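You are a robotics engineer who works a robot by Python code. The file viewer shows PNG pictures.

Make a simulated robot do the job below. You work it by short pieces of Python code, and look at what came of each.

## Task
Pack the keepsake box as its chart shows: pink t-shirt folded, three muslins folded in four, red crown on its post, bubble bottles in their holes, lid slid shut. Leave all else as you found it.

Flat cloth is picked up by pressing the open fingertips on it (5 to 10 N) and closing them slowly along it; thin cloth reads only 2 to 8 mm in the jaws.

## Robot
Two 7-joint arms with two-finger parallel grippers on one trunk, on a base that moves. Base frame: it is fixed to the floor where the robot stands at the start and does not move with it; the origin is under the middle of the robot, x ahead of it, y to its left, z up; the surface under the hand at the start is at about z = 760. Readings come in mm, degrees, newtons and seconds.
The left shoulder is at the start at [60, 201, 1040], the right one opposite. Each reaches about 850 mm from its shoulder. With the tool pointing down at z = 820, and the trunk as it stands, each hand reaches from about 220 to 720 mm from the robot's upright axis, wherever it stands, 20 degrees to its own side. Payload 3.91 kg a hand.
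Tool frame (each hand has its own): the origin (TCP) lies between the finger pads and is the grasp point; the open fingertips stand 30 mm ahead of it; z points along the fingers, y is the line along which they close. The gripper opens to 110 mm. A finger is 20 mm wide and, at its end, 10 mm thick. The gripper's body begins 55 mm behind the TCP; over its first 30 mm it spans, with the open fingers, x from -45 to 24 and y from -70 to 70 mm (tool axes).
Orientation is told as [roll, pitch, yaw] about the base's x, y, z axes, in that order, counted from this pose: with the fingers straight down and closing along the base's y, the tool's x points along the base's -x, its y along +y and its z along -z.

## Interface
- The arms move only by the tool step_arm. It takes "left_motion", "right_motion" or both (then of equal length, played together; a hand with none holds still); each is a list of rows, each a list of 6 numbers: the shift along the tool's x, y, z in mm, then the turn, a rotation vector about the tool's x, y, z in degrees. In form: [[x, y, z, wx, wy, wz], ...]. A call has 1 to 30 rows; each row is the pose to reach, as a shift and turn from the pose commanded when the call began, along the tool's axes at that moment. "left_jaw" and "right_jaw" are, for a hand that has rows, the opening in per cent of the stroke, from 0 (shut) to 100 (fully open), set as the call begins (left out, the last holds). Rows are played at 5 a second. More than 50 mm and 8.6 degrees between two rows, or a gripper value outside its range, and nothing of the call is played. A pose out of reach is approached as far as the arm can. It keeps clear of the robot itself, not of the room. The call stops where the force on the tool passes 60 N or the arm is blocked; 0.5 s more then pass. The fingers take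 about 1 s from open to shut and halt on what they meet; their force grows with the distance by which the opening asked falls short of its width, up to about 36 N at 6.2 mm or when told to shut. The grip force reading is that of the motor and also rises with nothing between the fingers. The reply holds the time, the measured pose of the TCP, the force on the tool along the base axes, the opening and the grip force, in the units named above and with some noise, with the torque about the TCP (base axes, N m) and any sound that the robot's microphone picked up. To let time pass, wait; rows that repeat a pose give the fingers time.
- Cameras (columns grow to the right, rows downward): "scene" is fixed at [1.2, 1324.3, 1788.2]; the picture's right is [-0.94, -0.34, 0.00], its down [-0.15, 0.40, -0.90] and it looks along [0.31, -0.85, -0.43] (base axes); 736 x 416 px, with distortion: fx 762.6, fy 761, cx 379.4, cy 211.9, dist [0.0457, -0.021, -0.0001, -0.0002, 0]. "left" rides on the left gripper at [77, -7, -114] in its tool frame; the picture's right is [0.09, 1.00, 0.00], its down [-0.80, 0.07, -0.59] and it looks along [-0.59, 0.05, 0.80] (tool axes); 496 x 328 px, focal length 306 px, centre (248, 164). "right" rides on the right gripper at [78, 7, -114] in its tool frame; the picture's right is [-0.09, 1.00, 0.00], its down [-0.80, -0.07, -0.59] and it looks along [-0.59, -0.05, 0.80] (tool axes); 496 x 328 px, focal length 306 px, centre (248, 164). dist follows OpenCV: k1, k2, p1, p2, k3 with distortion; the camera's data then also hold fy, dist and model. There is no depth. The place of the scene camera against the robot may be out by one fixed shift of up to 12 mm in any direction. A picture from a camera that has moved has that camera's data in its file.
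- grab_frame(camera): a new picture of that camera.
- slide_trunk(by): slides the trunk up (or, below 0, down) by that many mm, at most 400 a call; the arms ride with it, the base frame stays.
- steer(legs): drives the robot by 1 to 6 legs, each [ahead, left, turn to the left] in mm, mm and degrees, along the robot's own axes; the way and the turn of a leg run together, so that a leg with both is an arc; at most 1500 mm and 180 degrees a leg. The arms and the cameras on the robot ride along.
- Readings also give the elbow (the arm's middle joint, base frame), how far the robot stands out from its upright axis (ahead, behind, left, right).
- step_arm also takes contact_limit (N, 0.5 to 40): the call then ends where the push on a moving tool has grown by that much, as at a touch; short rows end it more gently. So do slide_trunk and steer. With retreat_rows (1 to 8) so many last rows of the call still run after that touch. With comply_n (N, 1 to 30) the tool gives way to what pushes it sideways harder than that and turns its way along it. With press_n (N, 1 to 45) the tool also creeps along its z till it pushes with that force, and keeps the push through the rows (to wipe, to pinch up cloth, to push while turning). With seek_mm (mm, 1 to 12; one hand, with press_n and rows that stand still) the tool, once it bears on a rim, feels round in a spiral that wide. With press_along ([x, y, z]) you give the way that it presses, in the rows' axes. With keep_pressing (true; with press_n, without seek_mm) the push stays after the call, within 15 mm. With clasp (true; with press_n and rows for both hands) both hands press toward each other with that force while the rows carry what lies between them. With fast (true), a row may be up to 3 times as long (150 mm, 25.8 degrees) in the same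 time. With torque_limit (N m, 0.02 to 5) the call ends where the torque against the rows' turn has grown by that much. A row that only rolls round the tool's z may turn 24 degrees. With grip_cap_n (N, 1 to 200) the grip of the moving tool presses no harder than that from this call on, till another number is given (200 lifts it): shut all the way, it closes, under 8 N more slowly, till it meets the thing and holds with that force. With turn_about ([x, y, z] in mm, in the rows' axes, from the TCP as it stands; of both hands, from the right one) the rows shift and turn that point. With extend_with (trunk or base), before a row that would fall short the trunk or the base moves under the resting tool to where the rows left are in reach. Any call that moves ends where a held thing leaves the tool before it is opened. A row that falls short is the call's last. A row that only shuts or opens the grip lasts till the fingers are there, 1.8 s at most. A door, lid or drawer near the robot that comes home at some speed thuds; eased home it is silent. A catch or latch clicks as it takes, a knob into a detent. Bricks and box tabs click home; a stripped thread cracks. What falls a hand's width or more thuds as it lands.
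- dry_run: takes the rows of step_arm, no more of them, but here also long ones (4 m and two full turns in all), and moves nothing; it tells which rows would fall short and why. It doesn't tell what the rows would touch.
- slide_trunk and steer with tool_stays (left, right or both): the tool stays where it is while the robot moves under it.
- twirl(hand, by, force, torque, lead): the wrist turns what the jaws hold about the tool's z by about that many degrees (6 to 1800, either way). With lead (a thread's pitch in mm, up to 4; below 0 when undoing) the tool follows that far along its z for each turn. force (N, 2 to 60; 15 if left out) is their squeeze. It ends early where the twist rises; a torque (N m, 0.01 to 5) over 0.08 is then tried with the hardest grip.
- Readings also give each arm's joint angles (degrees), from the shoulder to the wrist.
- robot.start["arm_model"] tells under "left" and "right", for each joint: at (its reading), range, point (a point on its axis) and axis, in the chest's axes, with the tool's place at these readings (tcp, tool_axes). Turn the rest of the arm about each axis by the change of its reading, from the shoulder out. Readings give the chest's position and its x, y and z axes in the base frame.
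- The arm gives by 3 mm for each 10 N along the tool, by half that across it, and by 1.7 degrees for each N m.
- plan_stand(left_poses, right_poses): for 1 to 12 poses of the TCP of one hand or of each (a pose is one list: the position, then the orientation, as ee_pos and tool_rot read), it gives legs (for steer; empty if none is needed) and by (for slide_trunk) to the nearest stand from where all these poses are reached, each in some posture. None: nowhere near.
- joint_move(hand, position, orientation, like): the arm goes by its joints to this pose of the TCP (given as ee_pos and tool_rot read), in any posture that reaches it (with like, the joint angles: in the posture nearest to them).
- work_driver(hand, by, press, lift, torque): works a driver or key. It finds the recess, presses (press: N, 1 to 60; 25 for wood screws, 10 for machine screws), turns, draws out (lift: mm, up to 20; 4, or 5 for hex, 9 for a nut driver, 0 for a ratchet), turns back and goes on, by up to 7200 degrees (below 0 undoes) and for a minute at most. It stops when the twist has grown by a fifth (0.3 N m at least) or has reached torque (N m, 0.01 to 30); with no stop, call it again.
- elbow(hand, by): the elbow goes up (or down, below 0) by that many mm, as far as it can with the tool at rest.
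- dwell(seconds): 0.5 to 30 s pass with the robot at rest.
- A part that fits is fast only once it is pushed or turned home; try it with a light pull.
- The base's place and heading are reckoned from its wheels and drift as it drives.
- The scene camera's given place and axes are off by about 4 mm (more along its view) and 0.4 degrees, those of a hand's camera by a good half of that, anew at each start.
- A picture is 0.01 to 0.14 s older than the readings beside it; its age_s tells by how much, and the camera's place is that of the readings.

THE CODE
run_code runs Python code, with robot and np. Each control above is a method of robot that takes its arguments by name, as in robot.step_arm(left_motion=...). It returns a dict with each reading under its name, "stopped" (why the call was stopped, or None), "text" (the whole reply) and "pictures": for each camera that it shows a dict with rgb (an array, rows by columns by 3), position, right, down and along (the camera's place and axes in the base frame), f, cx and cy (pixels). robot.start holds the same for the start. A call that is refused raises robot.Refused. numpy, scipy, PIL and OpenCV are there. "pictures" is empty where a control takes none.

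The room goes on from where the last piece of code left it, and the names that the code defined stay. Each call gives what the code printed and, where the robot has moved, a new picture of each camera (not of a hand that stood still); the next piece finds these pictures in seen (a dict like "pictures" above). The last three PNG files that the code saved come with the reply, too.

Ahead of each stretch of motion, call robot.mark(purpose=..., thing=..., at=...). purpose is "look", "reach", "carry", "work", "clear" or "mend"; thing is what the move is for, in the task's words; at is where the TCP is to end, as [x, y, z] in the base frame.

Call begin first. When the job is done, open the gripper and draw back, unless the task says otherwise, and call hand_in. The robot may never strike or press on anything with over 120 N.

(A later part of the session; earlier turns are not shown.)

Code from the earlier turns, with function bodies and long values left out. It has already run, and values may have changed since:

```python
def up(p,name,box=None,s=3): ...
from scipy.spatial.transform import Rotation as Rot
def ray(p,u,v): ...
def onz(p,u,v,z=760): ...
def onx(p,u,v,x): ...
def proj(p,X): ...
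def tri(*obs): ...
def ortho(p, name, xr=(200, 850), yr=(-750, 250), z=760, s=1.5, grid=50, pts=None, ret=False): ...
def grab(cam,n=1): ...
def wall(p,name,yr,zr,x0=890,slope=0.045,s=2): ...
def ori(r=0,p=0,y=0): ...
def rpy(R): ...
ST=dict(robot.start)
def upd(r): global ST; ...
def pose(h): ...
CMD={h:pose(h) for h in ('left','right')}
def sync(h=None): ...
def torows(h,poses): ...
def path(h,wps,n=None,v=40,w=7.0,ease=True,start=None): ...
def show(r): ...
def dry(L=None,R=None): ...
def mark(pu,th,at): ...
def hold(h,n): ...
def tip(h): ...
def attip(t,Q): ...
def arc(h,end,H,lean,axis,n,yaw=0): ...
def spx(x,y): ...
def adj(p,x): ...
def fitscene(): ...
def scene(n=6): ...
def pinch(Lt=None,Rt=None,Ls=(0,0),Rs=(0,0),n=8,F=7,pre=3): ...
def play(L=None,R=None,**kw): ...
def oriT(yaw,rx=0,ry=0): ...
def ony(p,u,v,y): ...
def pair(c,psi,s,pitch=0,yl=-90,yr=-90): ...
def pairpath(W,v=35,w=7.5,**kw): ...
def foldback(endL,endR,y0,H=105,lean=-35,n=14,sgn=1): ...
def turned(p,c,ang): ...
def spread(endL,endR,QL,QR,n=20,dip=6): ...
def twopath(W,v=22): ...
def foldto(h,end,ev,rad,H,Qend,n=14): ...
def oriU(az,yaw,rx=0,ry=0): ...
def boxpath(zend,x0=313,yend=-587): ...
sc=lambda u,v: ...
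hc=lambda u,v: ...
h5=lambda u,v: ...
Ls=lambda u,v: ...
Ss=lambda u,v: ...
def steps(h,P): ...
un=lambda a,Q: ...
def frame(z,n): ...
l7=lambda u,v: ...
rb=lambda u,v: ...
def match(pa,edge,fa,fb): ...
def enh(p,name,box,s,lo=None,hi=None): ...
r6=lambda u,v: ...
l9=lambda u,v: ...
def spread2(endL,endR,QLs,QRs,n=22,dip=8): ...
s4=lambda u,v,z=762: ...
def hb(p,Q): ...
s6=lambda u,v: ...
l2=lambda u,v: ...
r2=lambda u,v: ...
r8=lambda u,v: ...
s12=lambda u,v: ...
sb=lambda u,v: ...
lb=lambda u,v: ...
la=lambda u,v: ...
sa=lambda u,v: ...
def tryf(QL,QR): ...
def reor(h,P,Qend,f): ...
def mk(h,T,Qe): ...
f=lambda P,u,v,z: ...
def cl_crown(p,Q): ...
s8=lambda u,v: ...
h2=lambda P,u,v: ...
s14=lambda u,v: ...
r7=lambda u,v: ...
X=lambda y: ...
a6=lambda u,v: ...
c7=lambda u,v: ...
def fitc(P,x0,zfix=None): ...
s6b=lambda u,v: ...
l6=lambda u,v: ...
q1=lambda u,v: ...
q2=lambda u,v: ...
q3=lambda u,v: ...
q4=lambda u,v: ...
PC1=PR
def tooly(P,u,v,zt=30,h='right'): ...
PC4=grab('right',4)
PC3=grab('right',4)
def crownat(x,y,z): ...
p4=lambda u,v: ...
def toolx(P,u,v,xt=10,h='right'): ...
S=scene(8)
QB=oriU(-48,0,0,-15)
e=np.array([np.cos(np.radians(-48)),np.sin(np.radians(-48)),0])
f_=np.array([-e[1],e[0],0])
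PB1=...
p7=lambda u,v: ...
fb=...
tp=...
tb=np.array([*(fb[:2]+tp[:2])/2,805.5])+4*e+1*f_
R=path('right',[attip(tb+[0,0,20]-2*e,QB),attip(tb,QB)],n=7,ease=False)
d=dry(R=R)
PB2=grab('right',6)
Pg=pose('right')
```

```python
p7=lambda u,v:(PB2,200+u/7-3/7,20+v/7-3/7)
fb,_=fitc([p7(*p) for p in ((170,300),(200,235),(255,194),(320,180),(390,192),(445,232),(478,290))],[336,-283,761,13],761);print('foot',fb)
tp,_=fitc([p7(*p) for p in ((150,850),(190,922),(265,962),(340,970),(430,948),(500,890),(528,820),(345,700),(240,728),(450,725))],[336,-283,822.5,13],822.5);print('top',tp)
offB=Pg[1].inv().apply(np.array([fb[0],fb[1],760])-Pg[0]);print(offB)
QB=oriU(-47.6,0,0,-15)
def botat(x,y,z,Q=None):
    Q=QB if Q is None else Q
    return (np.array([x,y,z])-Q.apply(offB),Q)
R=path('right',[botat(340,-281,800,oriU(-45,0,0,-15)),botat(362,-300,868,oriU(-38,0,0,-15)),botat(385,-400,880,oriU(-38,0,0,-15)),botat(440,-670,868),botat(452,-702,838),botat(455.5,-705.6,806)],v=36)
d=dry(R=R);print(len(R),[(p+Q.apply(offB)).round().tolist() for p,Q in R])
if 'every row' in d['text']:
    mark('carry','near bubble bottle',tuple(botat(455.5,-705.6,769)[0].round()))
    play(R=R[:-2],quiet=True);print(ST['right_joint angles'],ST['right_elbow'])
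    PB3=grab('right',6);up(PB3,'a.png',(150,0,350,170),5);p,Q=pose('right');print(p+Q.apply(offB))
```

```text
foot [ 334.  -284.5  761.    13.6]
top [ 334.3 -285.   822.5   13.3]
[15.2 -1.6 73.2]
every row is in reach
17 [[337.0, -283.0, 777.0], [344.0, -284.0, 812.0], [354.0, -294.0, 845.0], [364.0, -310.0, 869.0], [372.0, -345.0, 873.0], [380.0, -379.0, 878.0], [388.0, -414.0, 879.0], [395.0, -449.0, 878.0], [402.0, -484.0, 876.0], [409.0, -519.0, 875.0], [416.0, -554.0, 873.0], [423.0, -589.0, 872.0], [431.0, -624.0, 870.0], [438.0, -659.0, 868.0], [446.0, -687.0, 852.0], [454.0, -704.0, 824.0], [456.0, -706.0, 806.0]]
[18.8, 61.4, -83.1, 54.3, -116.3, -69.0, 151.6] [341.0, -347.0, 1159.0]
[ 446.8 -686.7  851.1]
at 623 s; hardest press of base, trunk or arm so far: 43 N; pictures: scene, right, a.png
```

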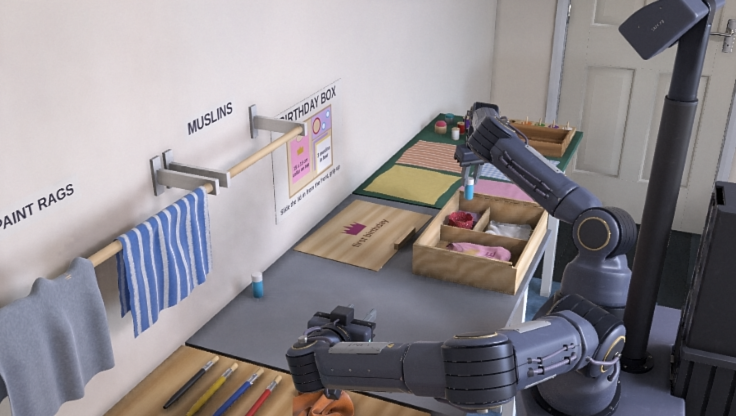

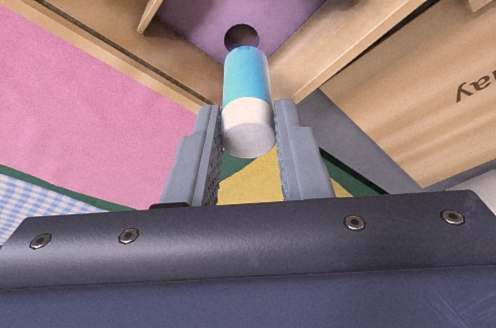

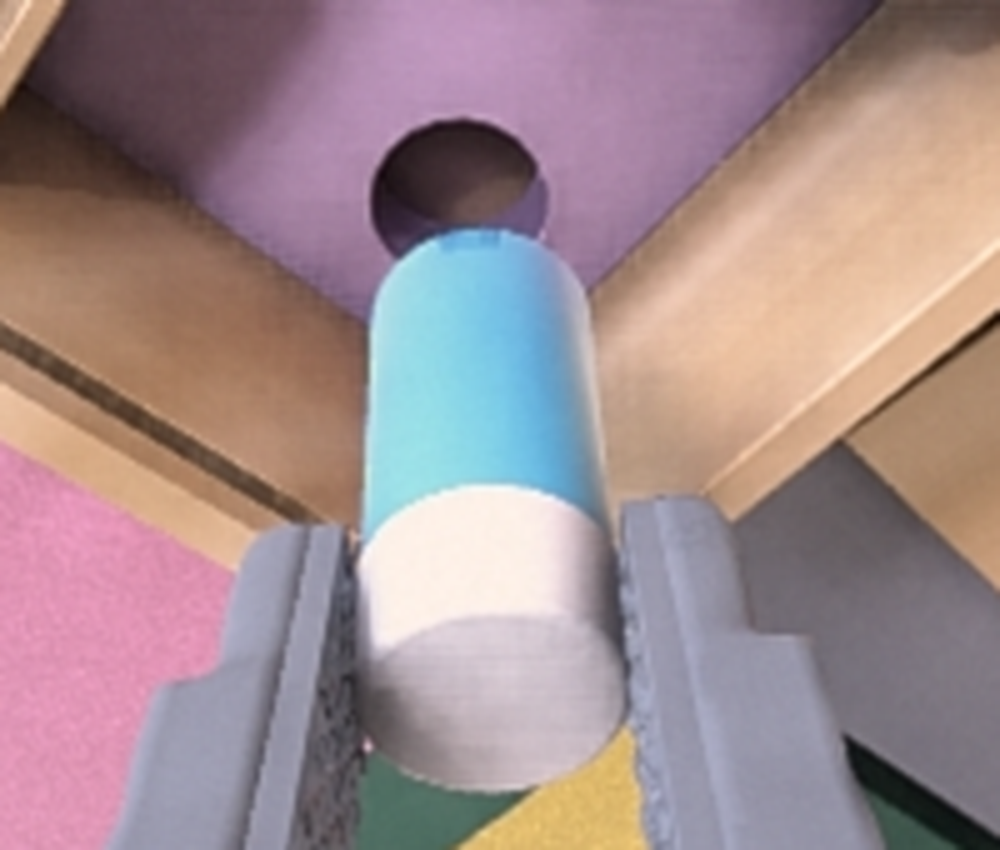

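```python
p5=lambda u,v:(PB3,150+u/5-.4,v/5-.4)
h,_=fitc([p5(*p) for p in ((370,200),(388,153),(420,127),(462,119),(510,133),(540,168),(549,205),(385,245),(541,238))],[456,-706,788.5,14],788.5);print(h)
R=path('right',[botat(h[0]-1,h[1]+1,825),botat(h[0],h[1],798)],n=6)
d=dry(R=R)
if 'every row' in d['text']:
    play(R=R,quiet=True);print(ST['right_joint angles'],ST['right_elbow'],ST['right_contact_force'])
    PB4=grab('right',6);up(PB4,'a.png',(190,0,310,100),8);p,Q=pose('right');print(p+Q.apply(offB),rpy(Q))
```

```text
[ 457.1 -703.4  788.5   14. ]
every row is in reach
[24.4, 66.8, -80.2, 48.7, -113.6, -65.7, 152.9] [343.0, -368.0, 1122.0] [-0.2, 0.2, -1.0]
[ 457.  -703.4  797.8] [  0.1 -15.1 -47.5]
at 625 s; hardest press of base, trunk or arm so far: 43 N; pictures: scene, right, a.png
```

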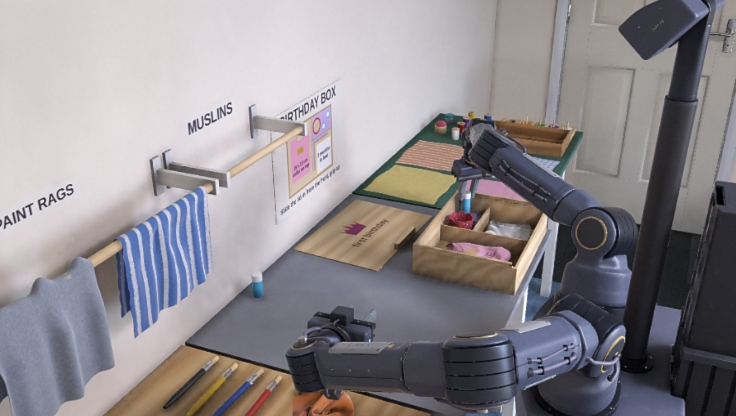

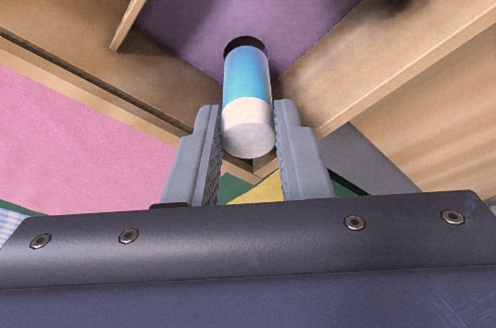

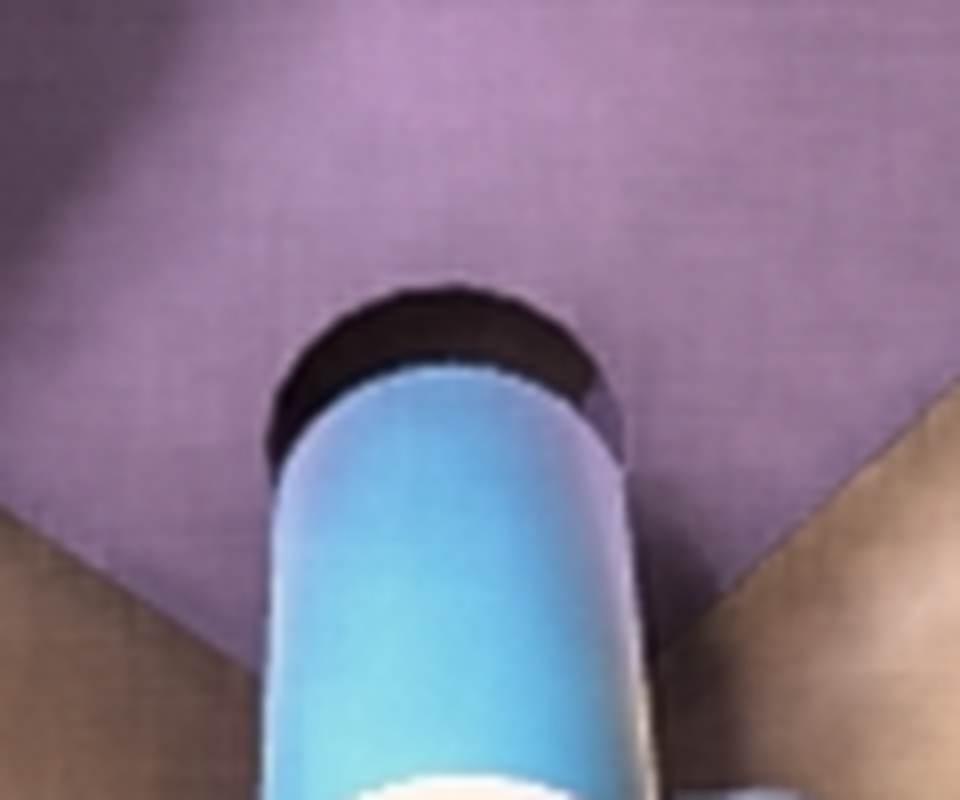

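```python
p8=lambda u,v:(PB4,190+u/8-7/16,v/8-7/16)
h,_=fitc([p8(*p) for p in ((266,440),(283,380),(335,320),(400,292),(450,286),(520,302),(580,345),(615,400),(626,450))],[456,-706,788.5,14],788.5)
b,_=fitc([p8(*p) for p in ((275,500),(300,440),(360,388),(445,362),(520,376),(585,420),(622,480))],[456,-706,799,13.5],798.8)
print(h,b)
p,Q=pose('right');foot=p+Q.apply(offB);dxy=h[:2]-b[:2];print(dxy)
if np.linalg.norm(dxy)<2.5:
    R=path('right',[botat(*(foot[:2]+dxy),793),botat(*(foot[:2]+dxy),766)],n=9,ease=False)
    r=play(R=R,contact_limit=3)
    p,Q=pose('right');print('foot',p+Q.apply(offB))
    PB5=grab('right',6);up(PB5,'a.png',(150,0,350,200),4)
```

```text
[ 457.3 -704.   788.5   14.2] [ 457.1 -703.4  799.    13.4]
[ 0.2 -0.6]
t=627.0 stop=stopped in row 7 (right hand): the force on the tool changed by as much as was asked; the commanded pose now lies on the row's line, as far along as the tool got
 l p=[441.6, 226.4, 1003.2] rot=[-0.8, -80.2, -89.0] F=[-0.1, 0.1, 0.6] w=32.6 g=0.0
 r p=[455.7, -700.2, 856.4] rot=[0.1, -15.2, -47.5] F=[0.3, -0.9, 0.0] w=25.8 g=10.1
  right joints allow a turn about the tool's z of: [20.0, -340.0]
  hardest press of base, trunk or arm so far: 43 N
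  stopped in row 7 (right hand): the force on the tool changed by as much as was asked; the commanded pose now lies on the row's line, as far along as the tool got
foot [ 457.7 -704.5  781.8]
at 627 s; hardest press of base, trunk or arm so far: 43 N; pictures: scene, right, a.png
```

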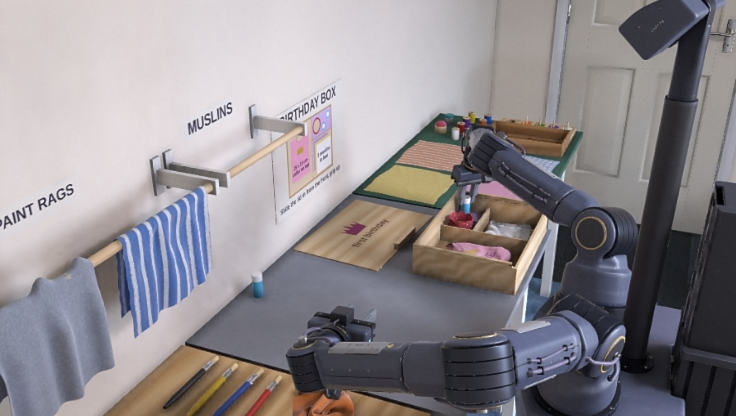

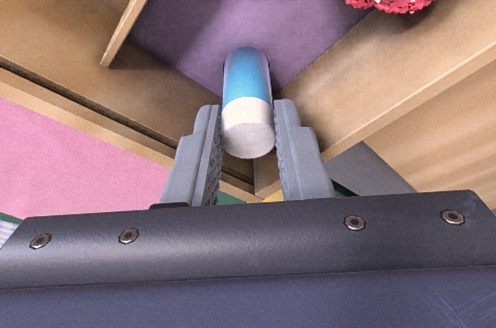

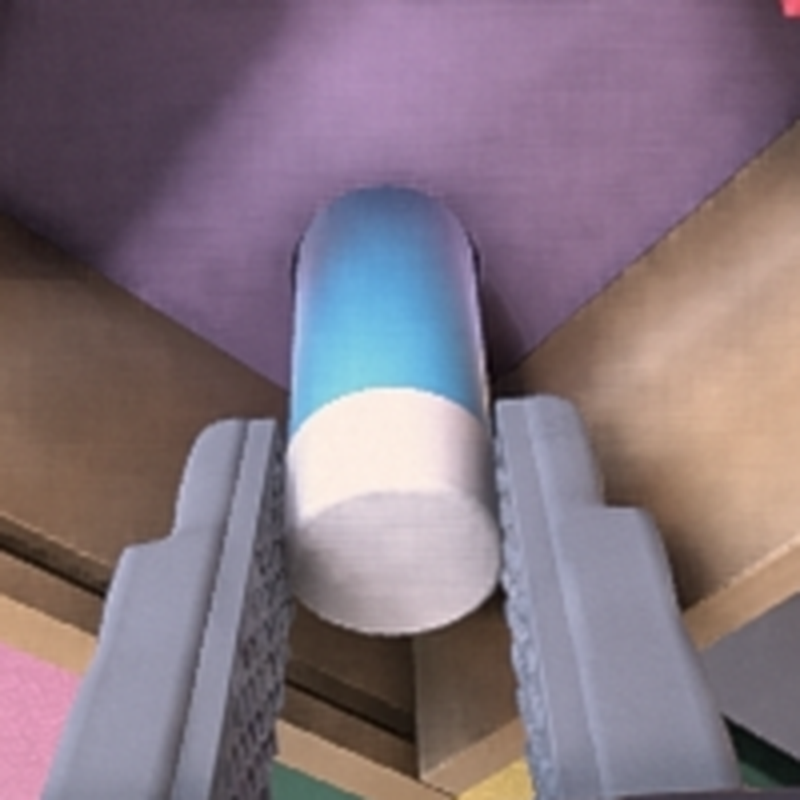

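```python
p,Q=pose('right');foot=p+Q.apply(offB);xy=foot[:2]+np.array([0.5,-0.8])
R=path('right',[botat(*xy,780),botat(*xy,763)],n=8,ease=False)
r=play(R=R,contact_limit=5)
p,Q=pose('right');print('foot',p+Q.apply(offB),ST['right_torque'])
PB5=grab('right',6);up(PB5,'a.png',(150,0,350,200),4)
```

```text
t=629.3 stop=stopped in row 8 (right hand): the force on the tool changed by as much as was asked; the commanded pose now lies on the row's line, as far along as the tool got
 l p=[441.9, 225.4, 1002.6] rot=[-0.9, -80.2, -89.0] F=[0.0, 0.4, 0.8] w=32.6 g=0.0
 r p=[456.2, -700.5, 839.8] rot=[-0.1, -14.8, -47.9] F=[1.3, -1.5, -0.3] w=25.8 g=10.3
  right joints allow a turn about the tool's z of: [20.0, -340.0]
  hardest press of base, trunk or arm so far: 43 N
  stopped in row 8 (right hand): the force on the tool changed by as much as was asked; the commanded pose now lies on the row's line, as far along as the tool got
foot [ 457.6 -704.6  765.2] [-0.11, -0.12, 0.01]
at 629 s; hardest press of base, trunk or arm so far: 43 N; pictures: scene, right, a.png
```

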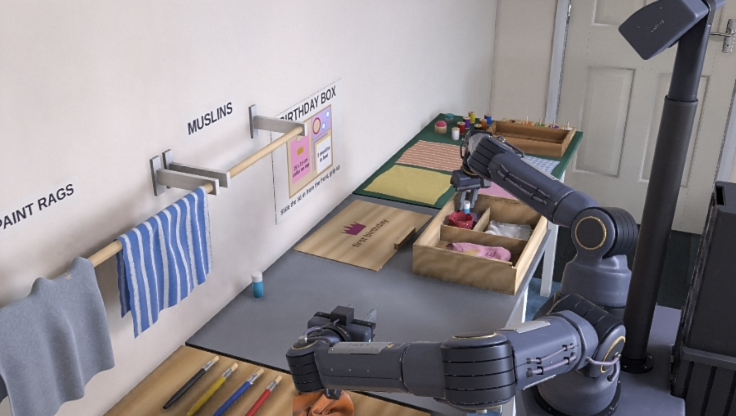

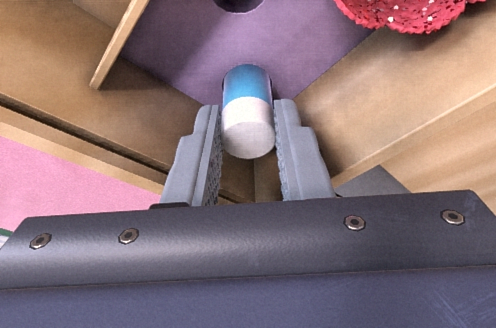

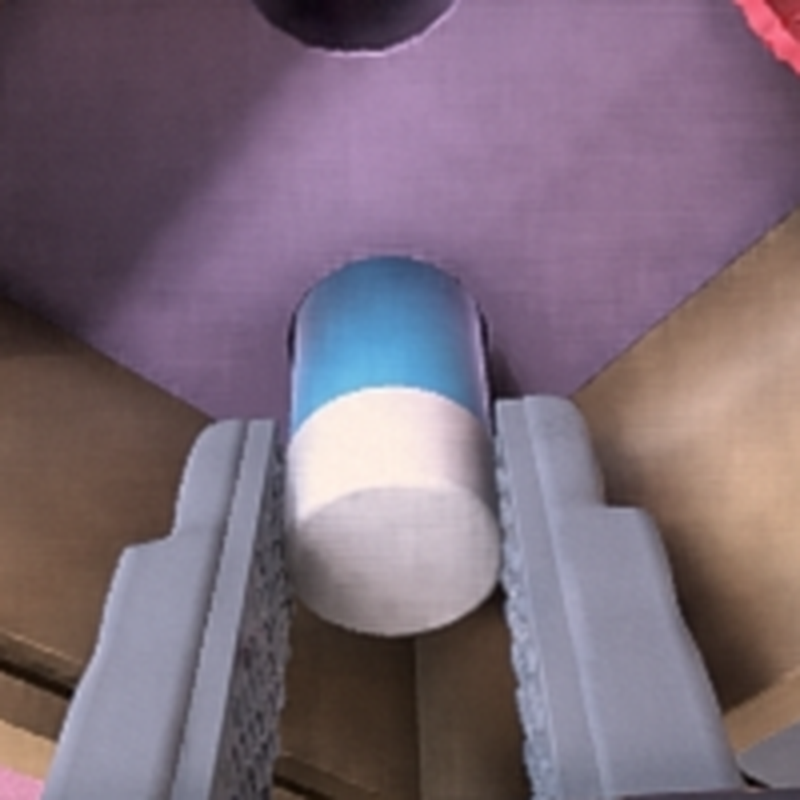

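```python
mark('clear','near bubble bottle',tuple((CMD['right'][0]+[-14,16,75]).round()))
t0=tip('right')
R=hold('right',2)+path('right',[attip(t0+[-4,4,22],QB),attip(t0+[-16,20,70],QB)],n=5)
play(R=R,rj=29)
PB6=grab('right',6);up(PB6,'a.png',s=2)
print('far bottle from earlier pictures',onz(PC4,67,192,760),onz(PC1,33,193,760),onz(PC3,33,213,760))
def gripat(g,Q,back=22): return (np.array(g,float)-Q.apply([0,0,back]),Q)
for th in (41,43,45,47):
    QF=oriU(6,0,0,-th)
    R=path('right',[attip((520,-560,900),oriU(-32,0,0,-22)),attip((740,-200,900),oriU(0,0,0,-40)),gripat((805,-125,858),QF),gripat((847,-120.5,817),QF)],v=42)
    print(th,len(R));d=dry(R=R)
```

```text
t=631.4 stop=None
 l p=[441.8, 225.6, 1002.6] rot=[-0.9, -80.2, -89.0] F=[-0.1, 0.3, 0.7] w=32.6 g=0.1
 r p=[439.8, -680.8, 908.9] rot=[0.1, -14.8, -47.5] F=[-0.1, 0.2, -1.0] w=31.6 g=0.0
  right joints allow a turn about the tool's z of: [20.0, -340.0]
  hardest press of base, trunk or arm so far: 43 N
far bottle from earlier pictures [ 846.8 -131.   760. ] [ 845.5 -126.8  760. ] [ 847.7 -126.2  760. ]
41 19
every row is in reach
43 19
every row is in reach
45 19
every row is in reach
47 19
every row is in reach
at 631 s; hardest press of base, trunk or arm so far: 43 N; pictures: scene, right, a.png
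```

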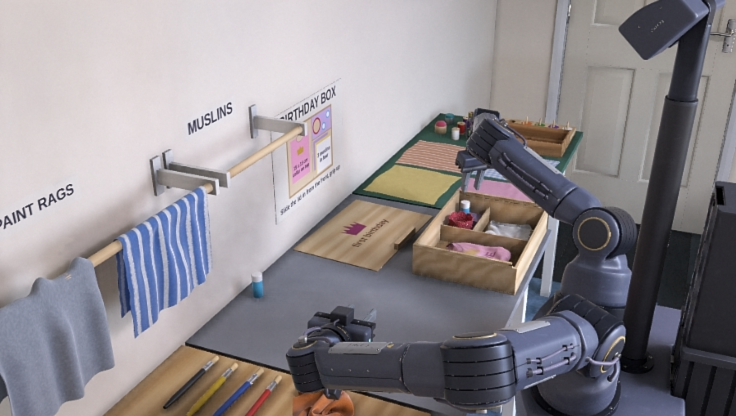

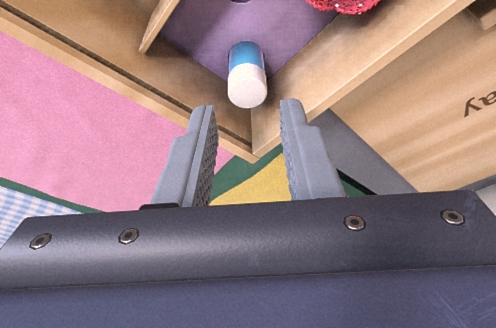

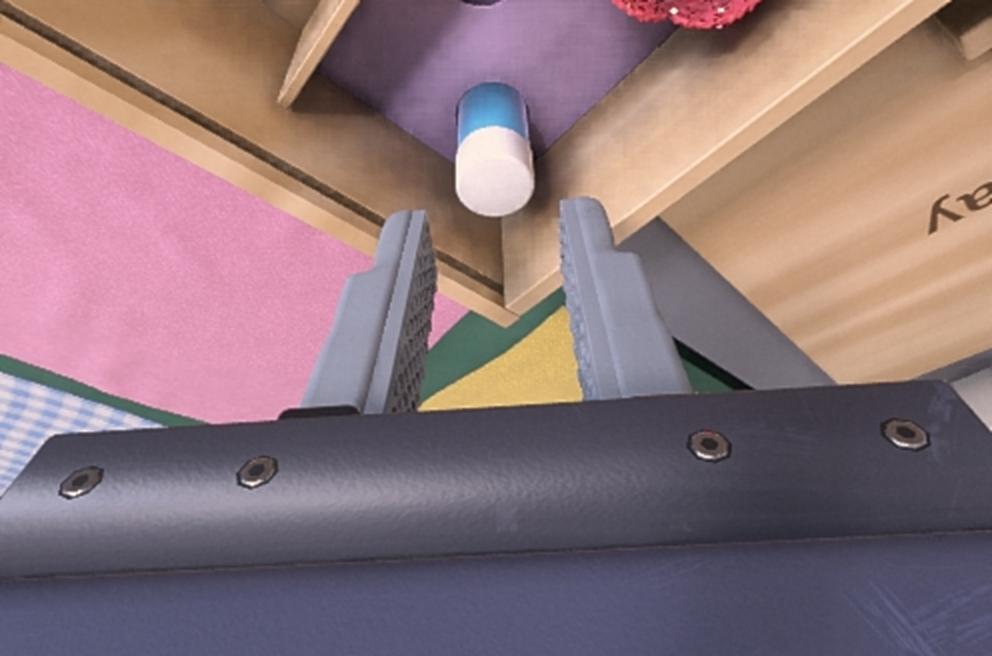

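```python
best=None
for th in (35,37,39,41):
    QF=oriU(5.5,0,0,-th)
    R=path('right',[attip((520,-560,900),oriU(-32,0,0,-22)),attip((740,-200,895),oriU(0,0,0,-th+3)),gripat((822,-127,846),QF)],v=42)
    R2=path('right',[gripat((855,-124,815),QF)],n=4,start=R[-1])
    print(th,len(R));d=dry(R=R+R2)
    if 'every row' in d['text']: best=th;break
if best:
    mark('reach','far bubble bottle',tuple(gripat((848,-124,817),QF)[0].round()))
    play(R=R,rj=42);print(ST['right_joint angles'],ST['right_elbow'])
    PF1=grab('right',6);up(PF1,'a.png',(190,0,320,150),7)
```

```text
35 18
right hand would fall short: row 20, 21, 22 (row 20: joint 7 at its end (1 is at the shoulder); short by 7.0 mm and 0.0 degrees; no clear posture reaches the last pose from here; it does with the base 100.0 mm ahead and 0.0 to the left; with extend_with the robot looks for a place from which the rows are in reach)
37 18
right hand would fall short: row 21, 22 (row 21: joint 7 at its end (1 is at the shoulder); short by 15.0 mm and 0.0 degrees; no clear posture reaches the last pose from here; it does with the base 100.0 mm ahead and 0.0 to the left; with extend_with the robot looks for a place from which the rows are in reach)
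39 18
right hand would fall short: row 21, 22 (row 21: joint 7 at its end (1 is at the shoulder); short by 7.0 mm and 0.0 degrees; no clear posture reaches the last pose from here; it does with the base 100.0 mm ahead and 0.0 to the left; with extend_with the robot looks for a place from which the rows are in reach)
41 18
right hand would fall short: row 22 (row 22: joint 7 at its end (1 is at the shoulder); short by 7.0 mm and 0.0 degrees; the last pose is in reach with the trunk moved by -50.0 mm; with extend_with the robot looks for a place from which the rows are in reach)
at 631 s; hardest press of base, trunk or arm so far: 43 N; pictures: scene
```

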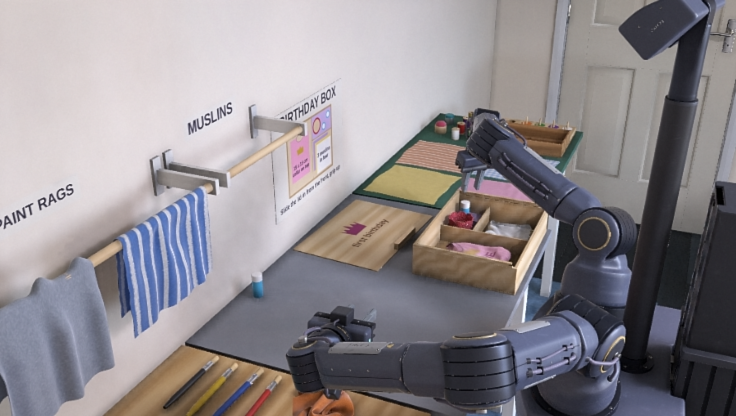

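```python
th=44
QF=oriU(7,0,0,-th)
R=path('right',[attip((520,-560,900),oriU(-30,0,0,-22)),attip((740,-200,895),oriU(2,0,0,-th+3)),gripat((820,-128,846),QF)],v=42)
R2=path('right',[gripat((852,-124,816),QF)],n=4,start=R[-1])
d=dry(R=R+R2)
if 'every row' in d['text']:
    mark('reach','far bubble bottle',tuple(gripat((848,-124,817),QF)[0].round()))
    play(R=R,rj=42);print(ST['right_joint angles'],ST['right_elbow'])
    PF1=grab('right',6);up(PF1,'a.png',(190,0,320,150),7)
```

```text
every row is in reach
t=636.1 stop=None
 l p=[441.3, 226.8, 1002.5] rot=[-0.8, -80.3, -89.0] F=[0.1, 0.4, 0.7] w=32.6 g=0.2
 r p=[803.0, -130.3, 861.0] rot=[-0.1, -43.9, 7.3] F=[-0.2, 0.1, -0.9] w=45.6 g=0.1
  right joints allow a turn about the tool's z of: [20.0, -340.0]
  hardest press of base, trunk or arm so far: 43 N
[-19.2, 90.0, -71.0, 35.2, -104.9, -34.9, 150.0] [379.0, -97.0, 1078.0]
at 636 s; hardest press of base, trunk or arm so far: 43 N; pictures: scene, right, a.png
```

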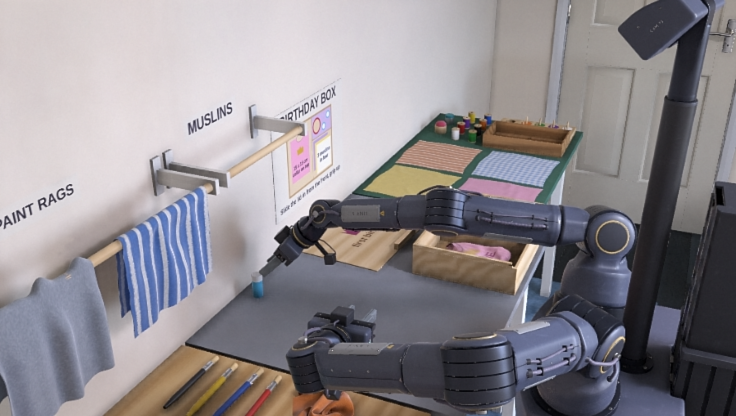

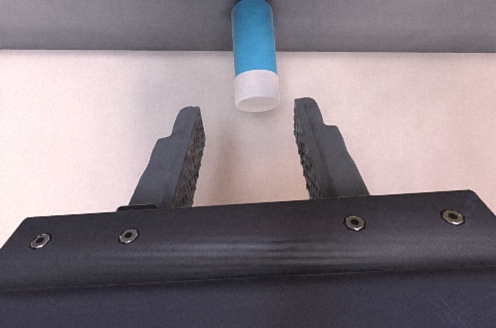

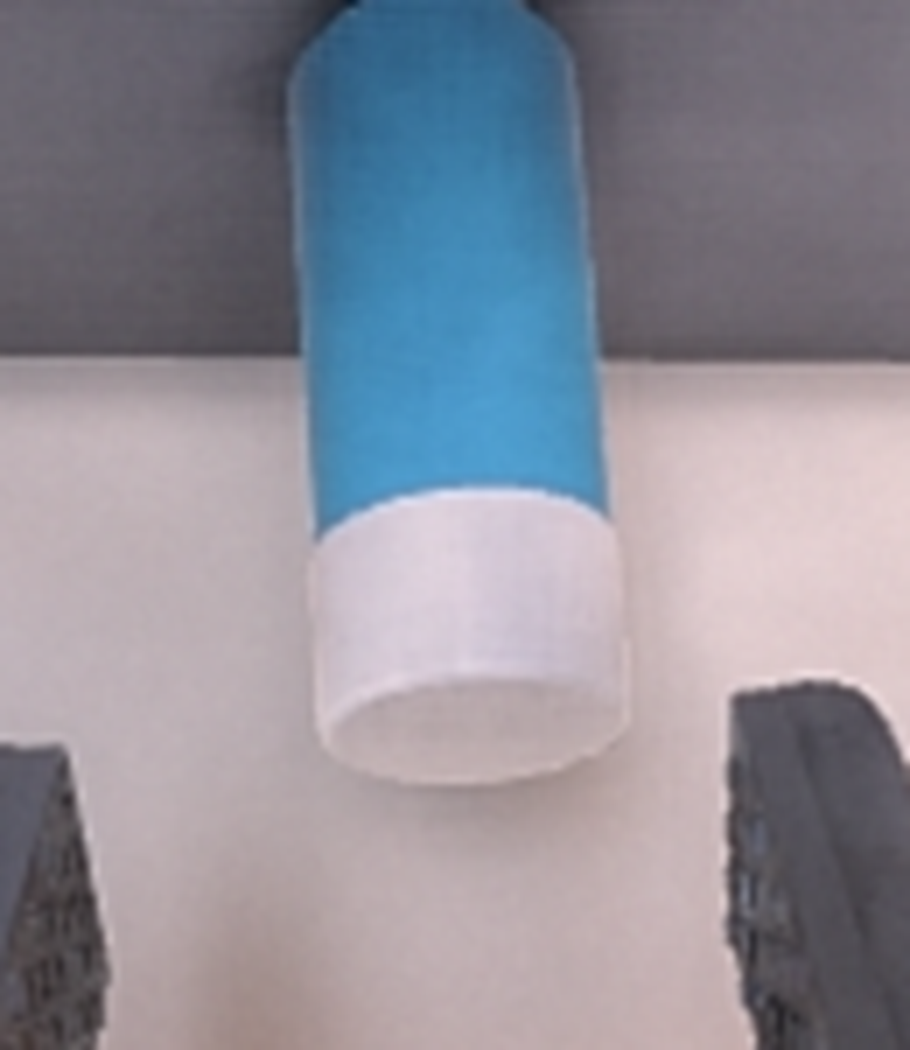

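```python
p7=lambda u,v:(PF1,190+u/7-3/7,v/7-3/7)
fb,_=fitc([p7(*p) for p in ((288,90),(305,48),(345,12),(530,10),(562,38),(577,75))],[848,-124,761,13.4],761);print('foot',fb)
print('top',*fitc([p7(*p) for p in ((320,745),(360,775),(450,785),(550,770),(615,740),(630,712),(480,675),(380,692),(580,682))],[848,-124,822.5,13],822.5))
print('cap low',*fitc([p7(*p) for p in ((312,555),(360,512),(470,487),(560,495),(618,535))],[848,-124,805,13],805))
print(tri(p7(474,730),(S,242+295/20-.475,264+205/20-.475)))
print('wall',onz(*p7(100,357),760),onz(*p7(800,361),760))
```

```text
foot [ 843.  -120.9  761.    13.2]
top [ 843.6 -121.1  822.5   13.3] 0.21
cap low [ 846.8 -120.4  805.    13.9] 0.02
(array([ 847.2, -120.9,  821.6]), [0.7, 0.7])
wall [ 888.6 -154.7  760. ] [893.  -74.4 760. ]
at 636 s; hardest press of base, trunk or arm so far: 43 N; pictures: none, as the robot has not moved
```

```python
R=path('right',[gripat((833,-122,830),QF),gripat((847.5,-120.2,816),QF)],n=8,ease=False)
d=dry(R=R)
if 'every row' in d['text']:
    r=play(R=R,contact_limit=2.5);print(ST['right_joint angles'],ST['right_elbow'])
    PF2=grab('right',6);up(PF2,'a.png',(180,0,330,170),6)
    p,Q=pose('right');print(p+Q.apply([0,0,22]),rpy(Q))
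```

```text
every row is in reach
t=638.9 stop=None
 l p=[441.4, 226.7, 1002.5] rot=[-0.8, -80.2, -89.0] F=[0.1, 0.4, 0.9] w=32.6 g=0.1
 r p=[831.4, -121.8, 831.5] rot=[0.0, -44.9, 7.1] F=[-0.3, 0.1, -0.7] w=45.6 g=0.1
  right joints allow a turn about the tool's z of: [10.0, -340.0]
  hardest press of base, trunk or arm so far: 43 N
[-6.6, 97.5, -80.5, 8.0, -112.3, -37.5, 171.1] [393.0, -150.0, 1012.0]
[ 846.8 -119.9  815.9] [  0.  -44.9   7.1]
at 639 s; hardest press of base, trunk or arm so far: 43 N; pictures: scene, right, a.png
```

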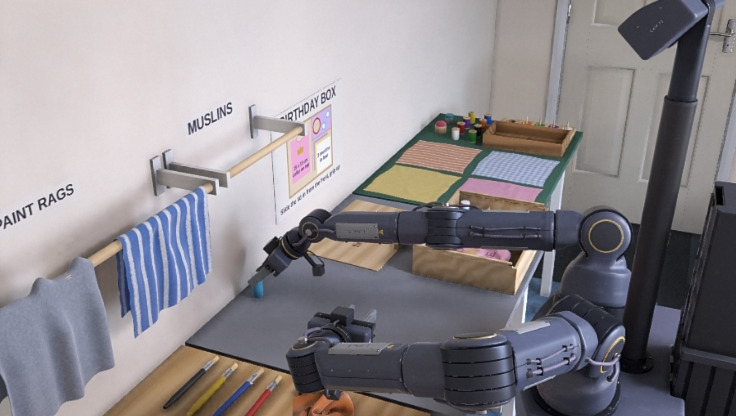

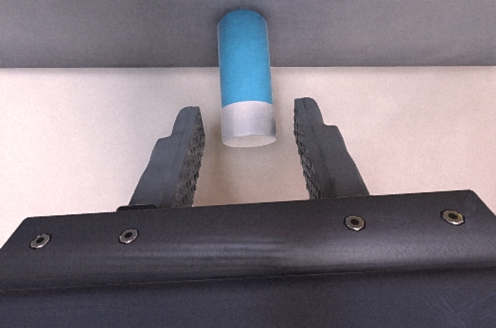

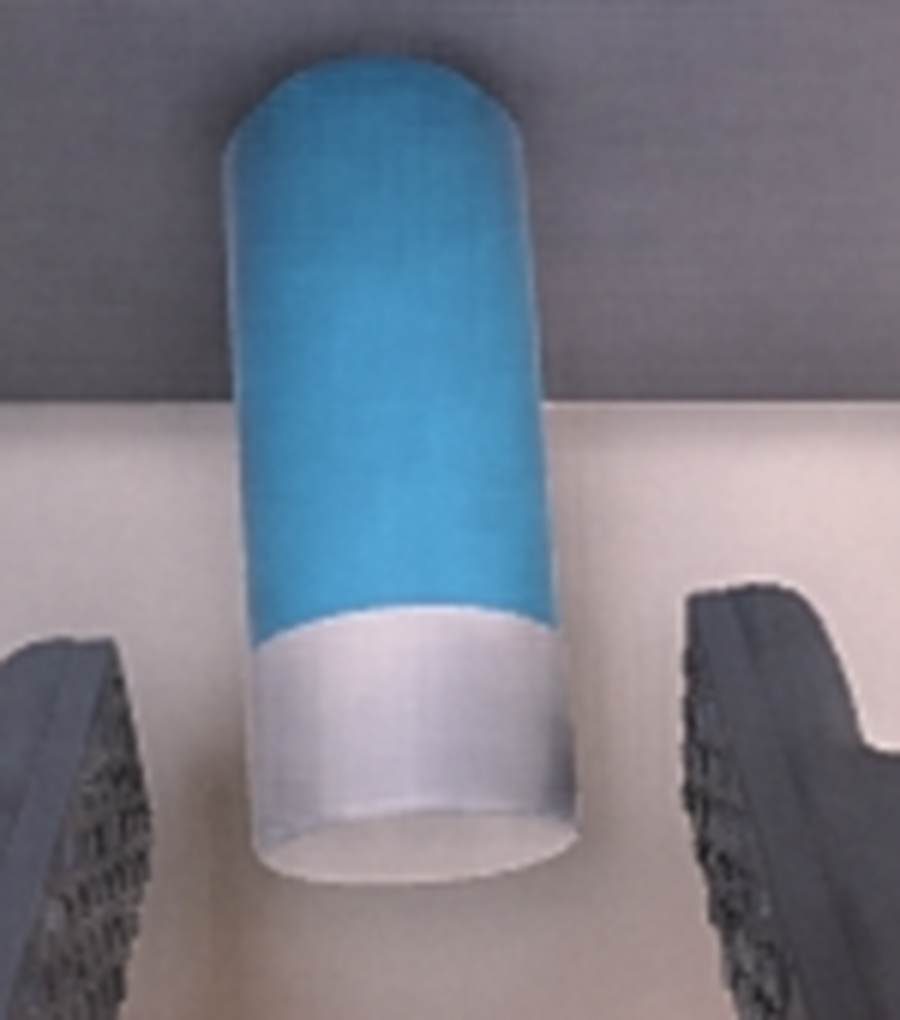

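```python
play(R=hold('right',1),rj=0,grip_cap_n=12)
PF3=grab('right',6);up(PF3,'a.png',(180,0,330,170),6);Pg=pose('right')
```

```text
t=641.4 stop=None
 l p=[441.3, 226.8, 1002.5] rot=[-0.8, -80.3, -89.0] F=[0.0, 0.2, 0.6] w=32.6 g=0.1
 r p=[831.9, -121.3, 831.6] rot=[0.4, -45.2, 7.1] F=[-0.3, 0.0, -0.8] w=25.8 g=9.6
  left_mean force: [0.1, 0.38, 0.76]
  right_mean force: [-0.27, 0.08, -0.7]
  right joints allow a turn about the tool's z of: [10.0, -340.0]
  hardest press of base, trunk or arm so far: 43 N
at 641 s; hardest press of base, trunk or arm so far: 43 N; pictures: scene, right, a.png
```

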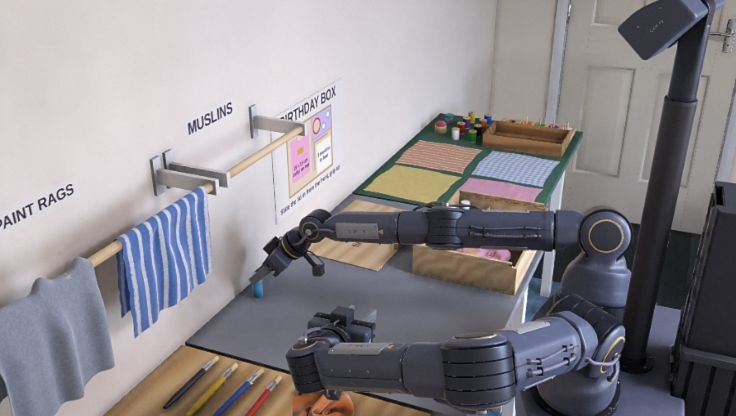

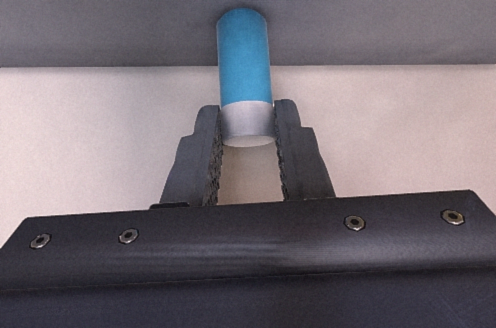

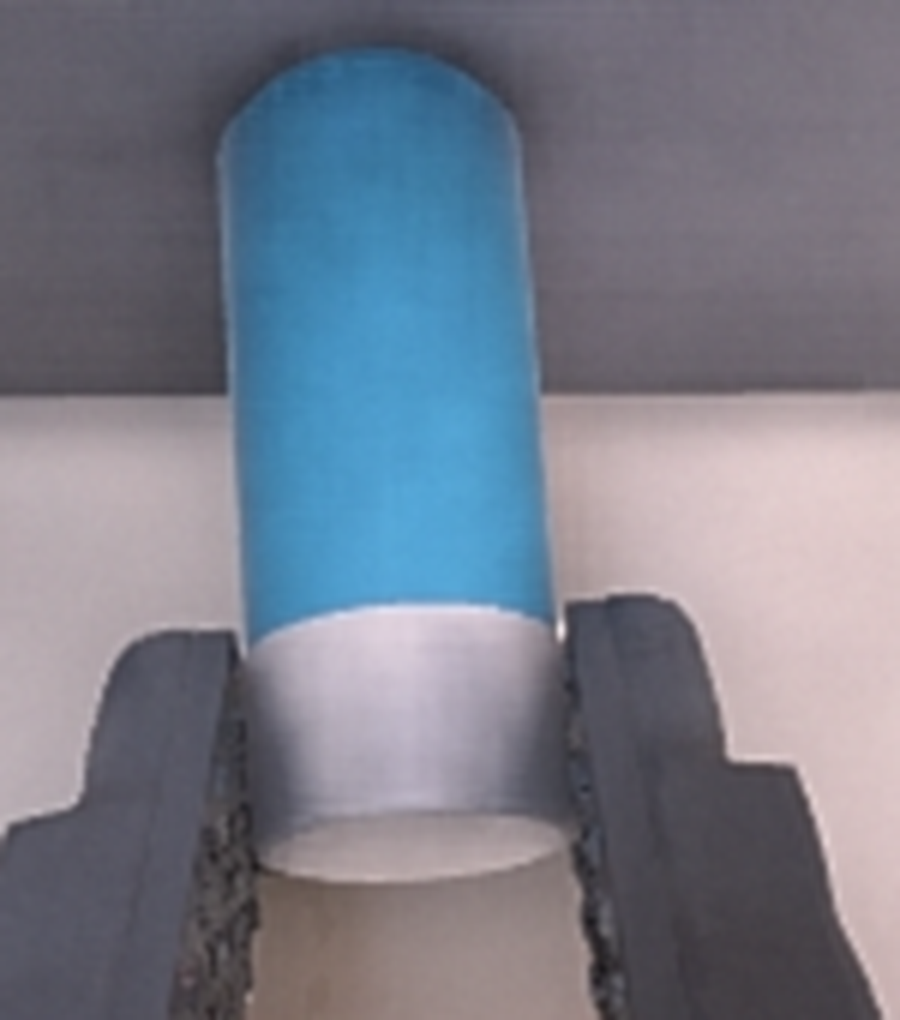

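```python
p6=lambda u,v:(PF3,180+u/6-5/12,v/6-5/12)
fbF,_=fitc([p6(*p) for p in ((220,145),(250,100),(305,62),(372,46),(440,56),(495,92),(520,130))],[845,-121,761,13.3],761);print('foot by camera',fbF)
offCam=Pg[1].inv().apply(np.array([fbF[0],fbF[1],760])-Pg[0])
offB=Pg[1].inv().apply(np.array([846.8,-119.6,760])-Pg[0]);print(offCam,offB)
Qg=Pg[1];QZ=lambda a:Rot.from_euler('z',a-7.1,degrees=True)*Qg
QB=QZ(-20)
R=path('right',[botat(835,-121,785,QZ(7)),botat(760,-180,850,QZ(4)),botat(600,-400,878,QZ(-10)),botat(470,-610,872,QZ(-19)),botat(423,-663,842)],v=38)
R2=path('right',[botat(423,-663,770)],n=6,start=R[-1])
d=dry(R=R+R2);print(len(R),[(p+Q.apply(offB)).round().tolist() for p,Q in R])
print(hb(*R2[-1])[np.argsort(hb(*R2[-1])[:,2])[:8]].round())
if 'every row' in d['text']:
    mark('carry','far bubble bottle',tuple(R2[-1][0].round()))
    play(R=R);print(ST['right_joint angles'],ST['right_elbow'])
    PF4=grab('right',6);up(PF4,'a.png',s=2);S=scene(16);up(S,'b.png',(440,175,500,235),14);p,Q=pose('right');print(p+Q.apply(offB))
```

```text
foot by camera [ 842.3 -120.7  761.    12.8]
[43.5 -1.1 57.8] [40.2 -0.6 61.1]
every row is in reach
21 [[839.0, -121.0, 777.0], [817.0, -135.0, 801.0], [793.0, -154.0, 821.0], [769.0, -173.0, 842.0], [747.0, -198.0, 852.0], [725.0, -228.0, 856.0], [703.0, -258.0, 860.0], [682.0, -288.0, 864.0], [660.0, -318.0, 868.0], [638.0, -348.0, 871.0], [616.0, -378.0, 875.0], [595.0, -408.0, 878.0], [576.0, -439.0, 877.0], [556.0, -471.0, 876.0], [537.0, -503.0, 875.0], [517.0, -534.0, 874.0], [498.0, -566.0, 873.0], [478.0, -597.0, 872.0], [457.0, -625.0, 864.0], [434.0, -650.0, 849.0], [423.0, -663.0, 842.0]]
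[[ 260. -626.  851.]
 [ 273. -588.  851.]
 [ 333. -705.  863.]
 [ 344. -672.  863.]
 [ 356. -639.  863.]
 [ 368. -606.  863.]
 [ 380. -573.  864.]
 [ 275. -631.  867.]]
t=646.8 stop=None
 l p=[441.2, 225.6, 1002.8] rot=[-0.8, -80.2, -89.0] F=[0.1, 0.1, 0.0] w=32.6 g=0.1
 r p=[410.6, -658.0, 914.4] rot=[0.4, -45.0, -19.6] F=[-0.1, 0.2, -1.0] w=25.8 g=9.7
  right joints allow a turn about the tool's z of: [100.0, -290.0]
  hardest press of base, trunk or arm so far: 43 N
[18.1, 47.4, -68.4, 87.7, -80.0, -54.7, 75.0] [297.0, -352.0, 1228.0]
[ 424.4 -663.1  842.7]
at 647 s; hardest press of base, trunk or arm so far: 43 N; pictures: scene, right, a.png, b.png
```

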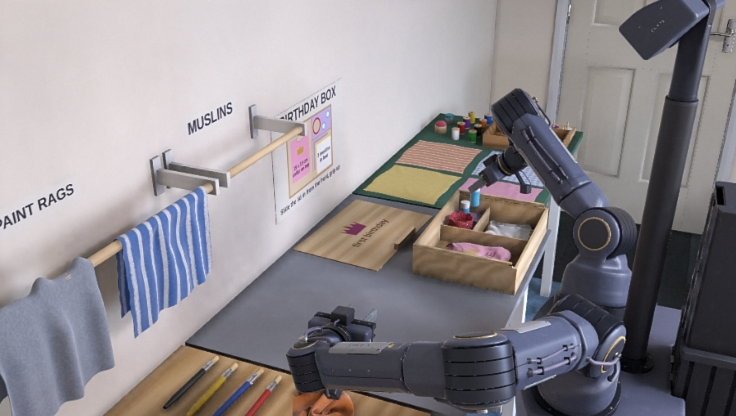

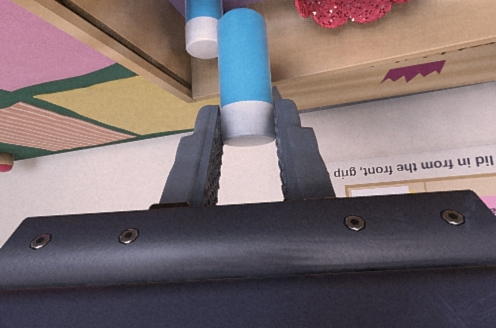

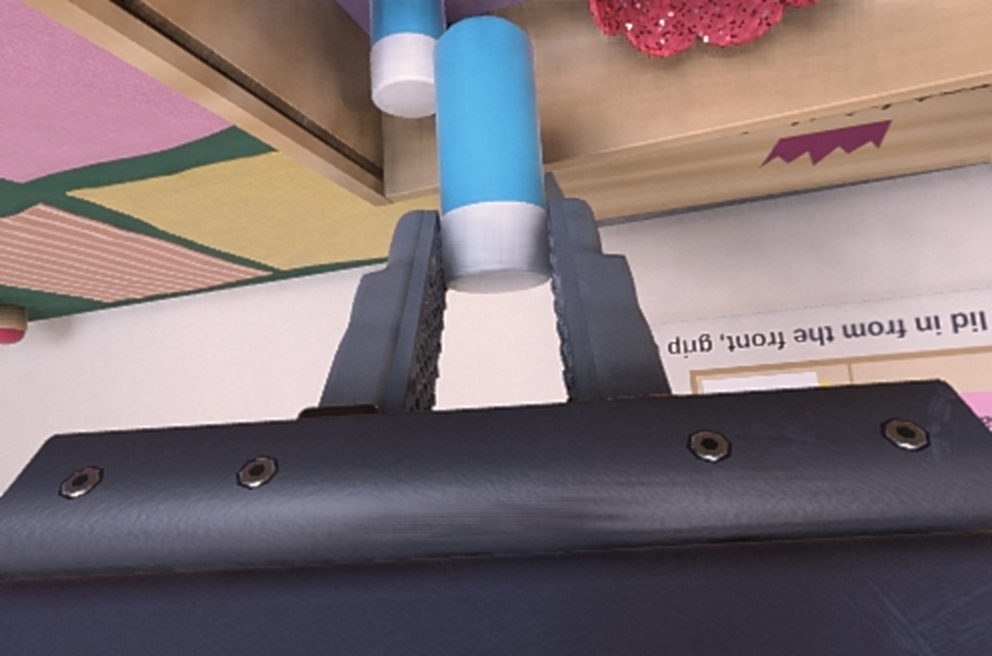

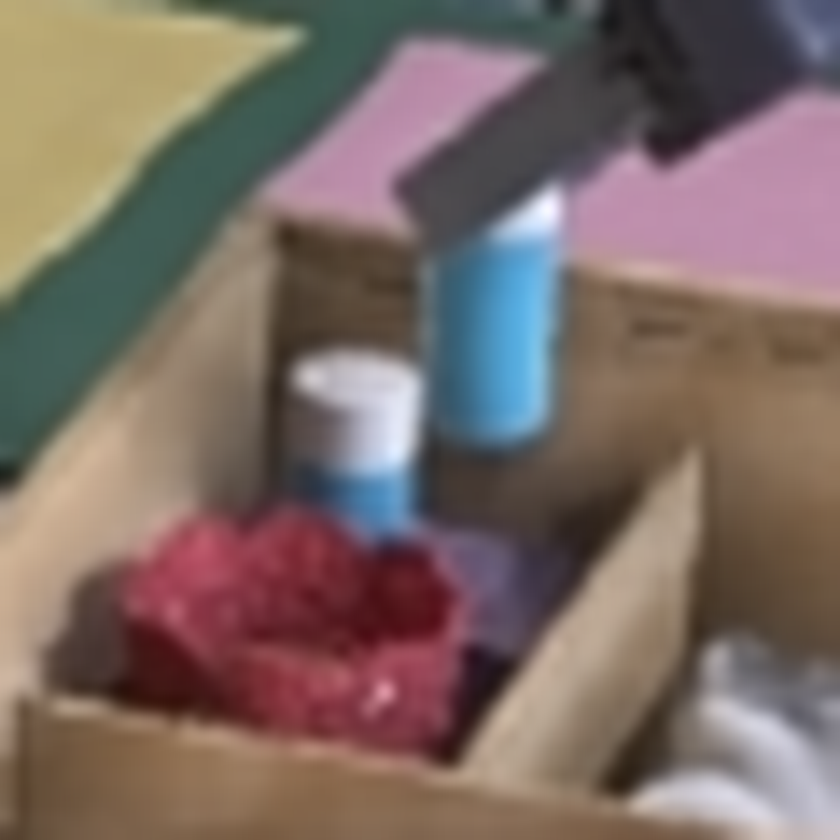

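```python
s14=lambda u,v:(S,440+u/14-13/28,175+v/14-13/28)
a=ony(*s14(490,390),-663.1);b=ony(*s14(355,410),-705);print('scene',a,b,a-b,'wanted dx -36.2')
G=np.asarray(S['rgb']).astype(float)
def cen(v0,v1,u0,u1,f):
    P=f(G[v0:v1,u0:u1]).mean(0);P=np.clip(P-np.percentile(P,15),0,None);P=np.minimum(P,0.6*P.max());return (P*np.arange(u0,u1)).sum()/P.sum()
blue=lambda g:g[...,2]-g[...,0]
u1=cen(197,204,467,484,blue);print(u1,ony(S,u1,200,-663.1))
u2=cen(209,211,458,471,blue);print(u2,ony(S,u2,209.5,-705))
up(PF4,'a.png',(170,0,290,80),9)
```

```text
scene [ 419.3 -663.1  849.1] [ 457.  -705.   820.2] [-37.7  41.9  29. ] wanted dx -36.2
474.3654240924194 [ 420.2 -663.1  856.7]
465.8636811994475 [ 453.1 -705.   801.9]
at 647 s; hardest press of base, trunk or arm so far: 43 N; pictures: a.png
```

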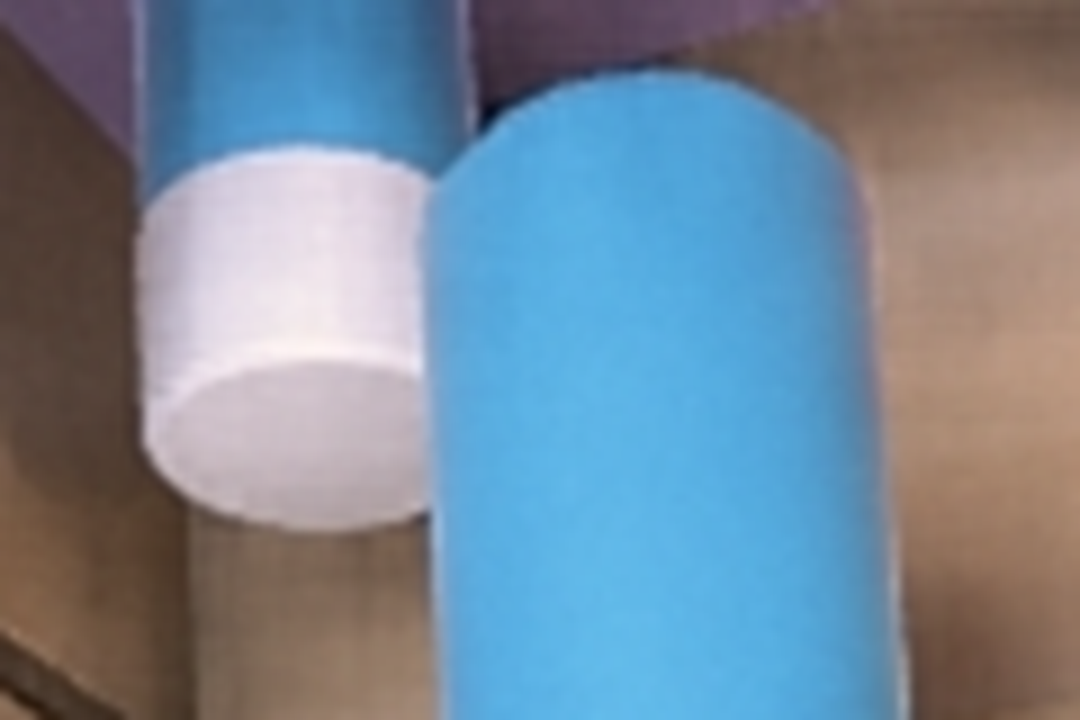

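```python
p9=lambda u,v:(PF4,170+u/9-4/9,v/9-4/9)
t2,_=fitc([p9(*p) for p in ((142,440),(170,485),(240,520),(330,533),(415,520),(320,345),(220,365),(400,352))],[457,-705,828,13.3],828)
f1,_=fitc([p9(*p) for p in ((428,210),(470,150),(550,95),(655,69),(750,85),(830,135),(868,195))],[420,-663,843.7,13.3],843.7)
print(t2,f1,f1[:2]-t2[:2])
```

```text
[ 456.7 -704.7  828.    13.6] [ 420.2 -662.3  843.7   12.5] [-36.5  42.4]
at 647 s; hardest press of base, trunk or arm so far: 43 N; pictures: none, as the robot has not moved
```

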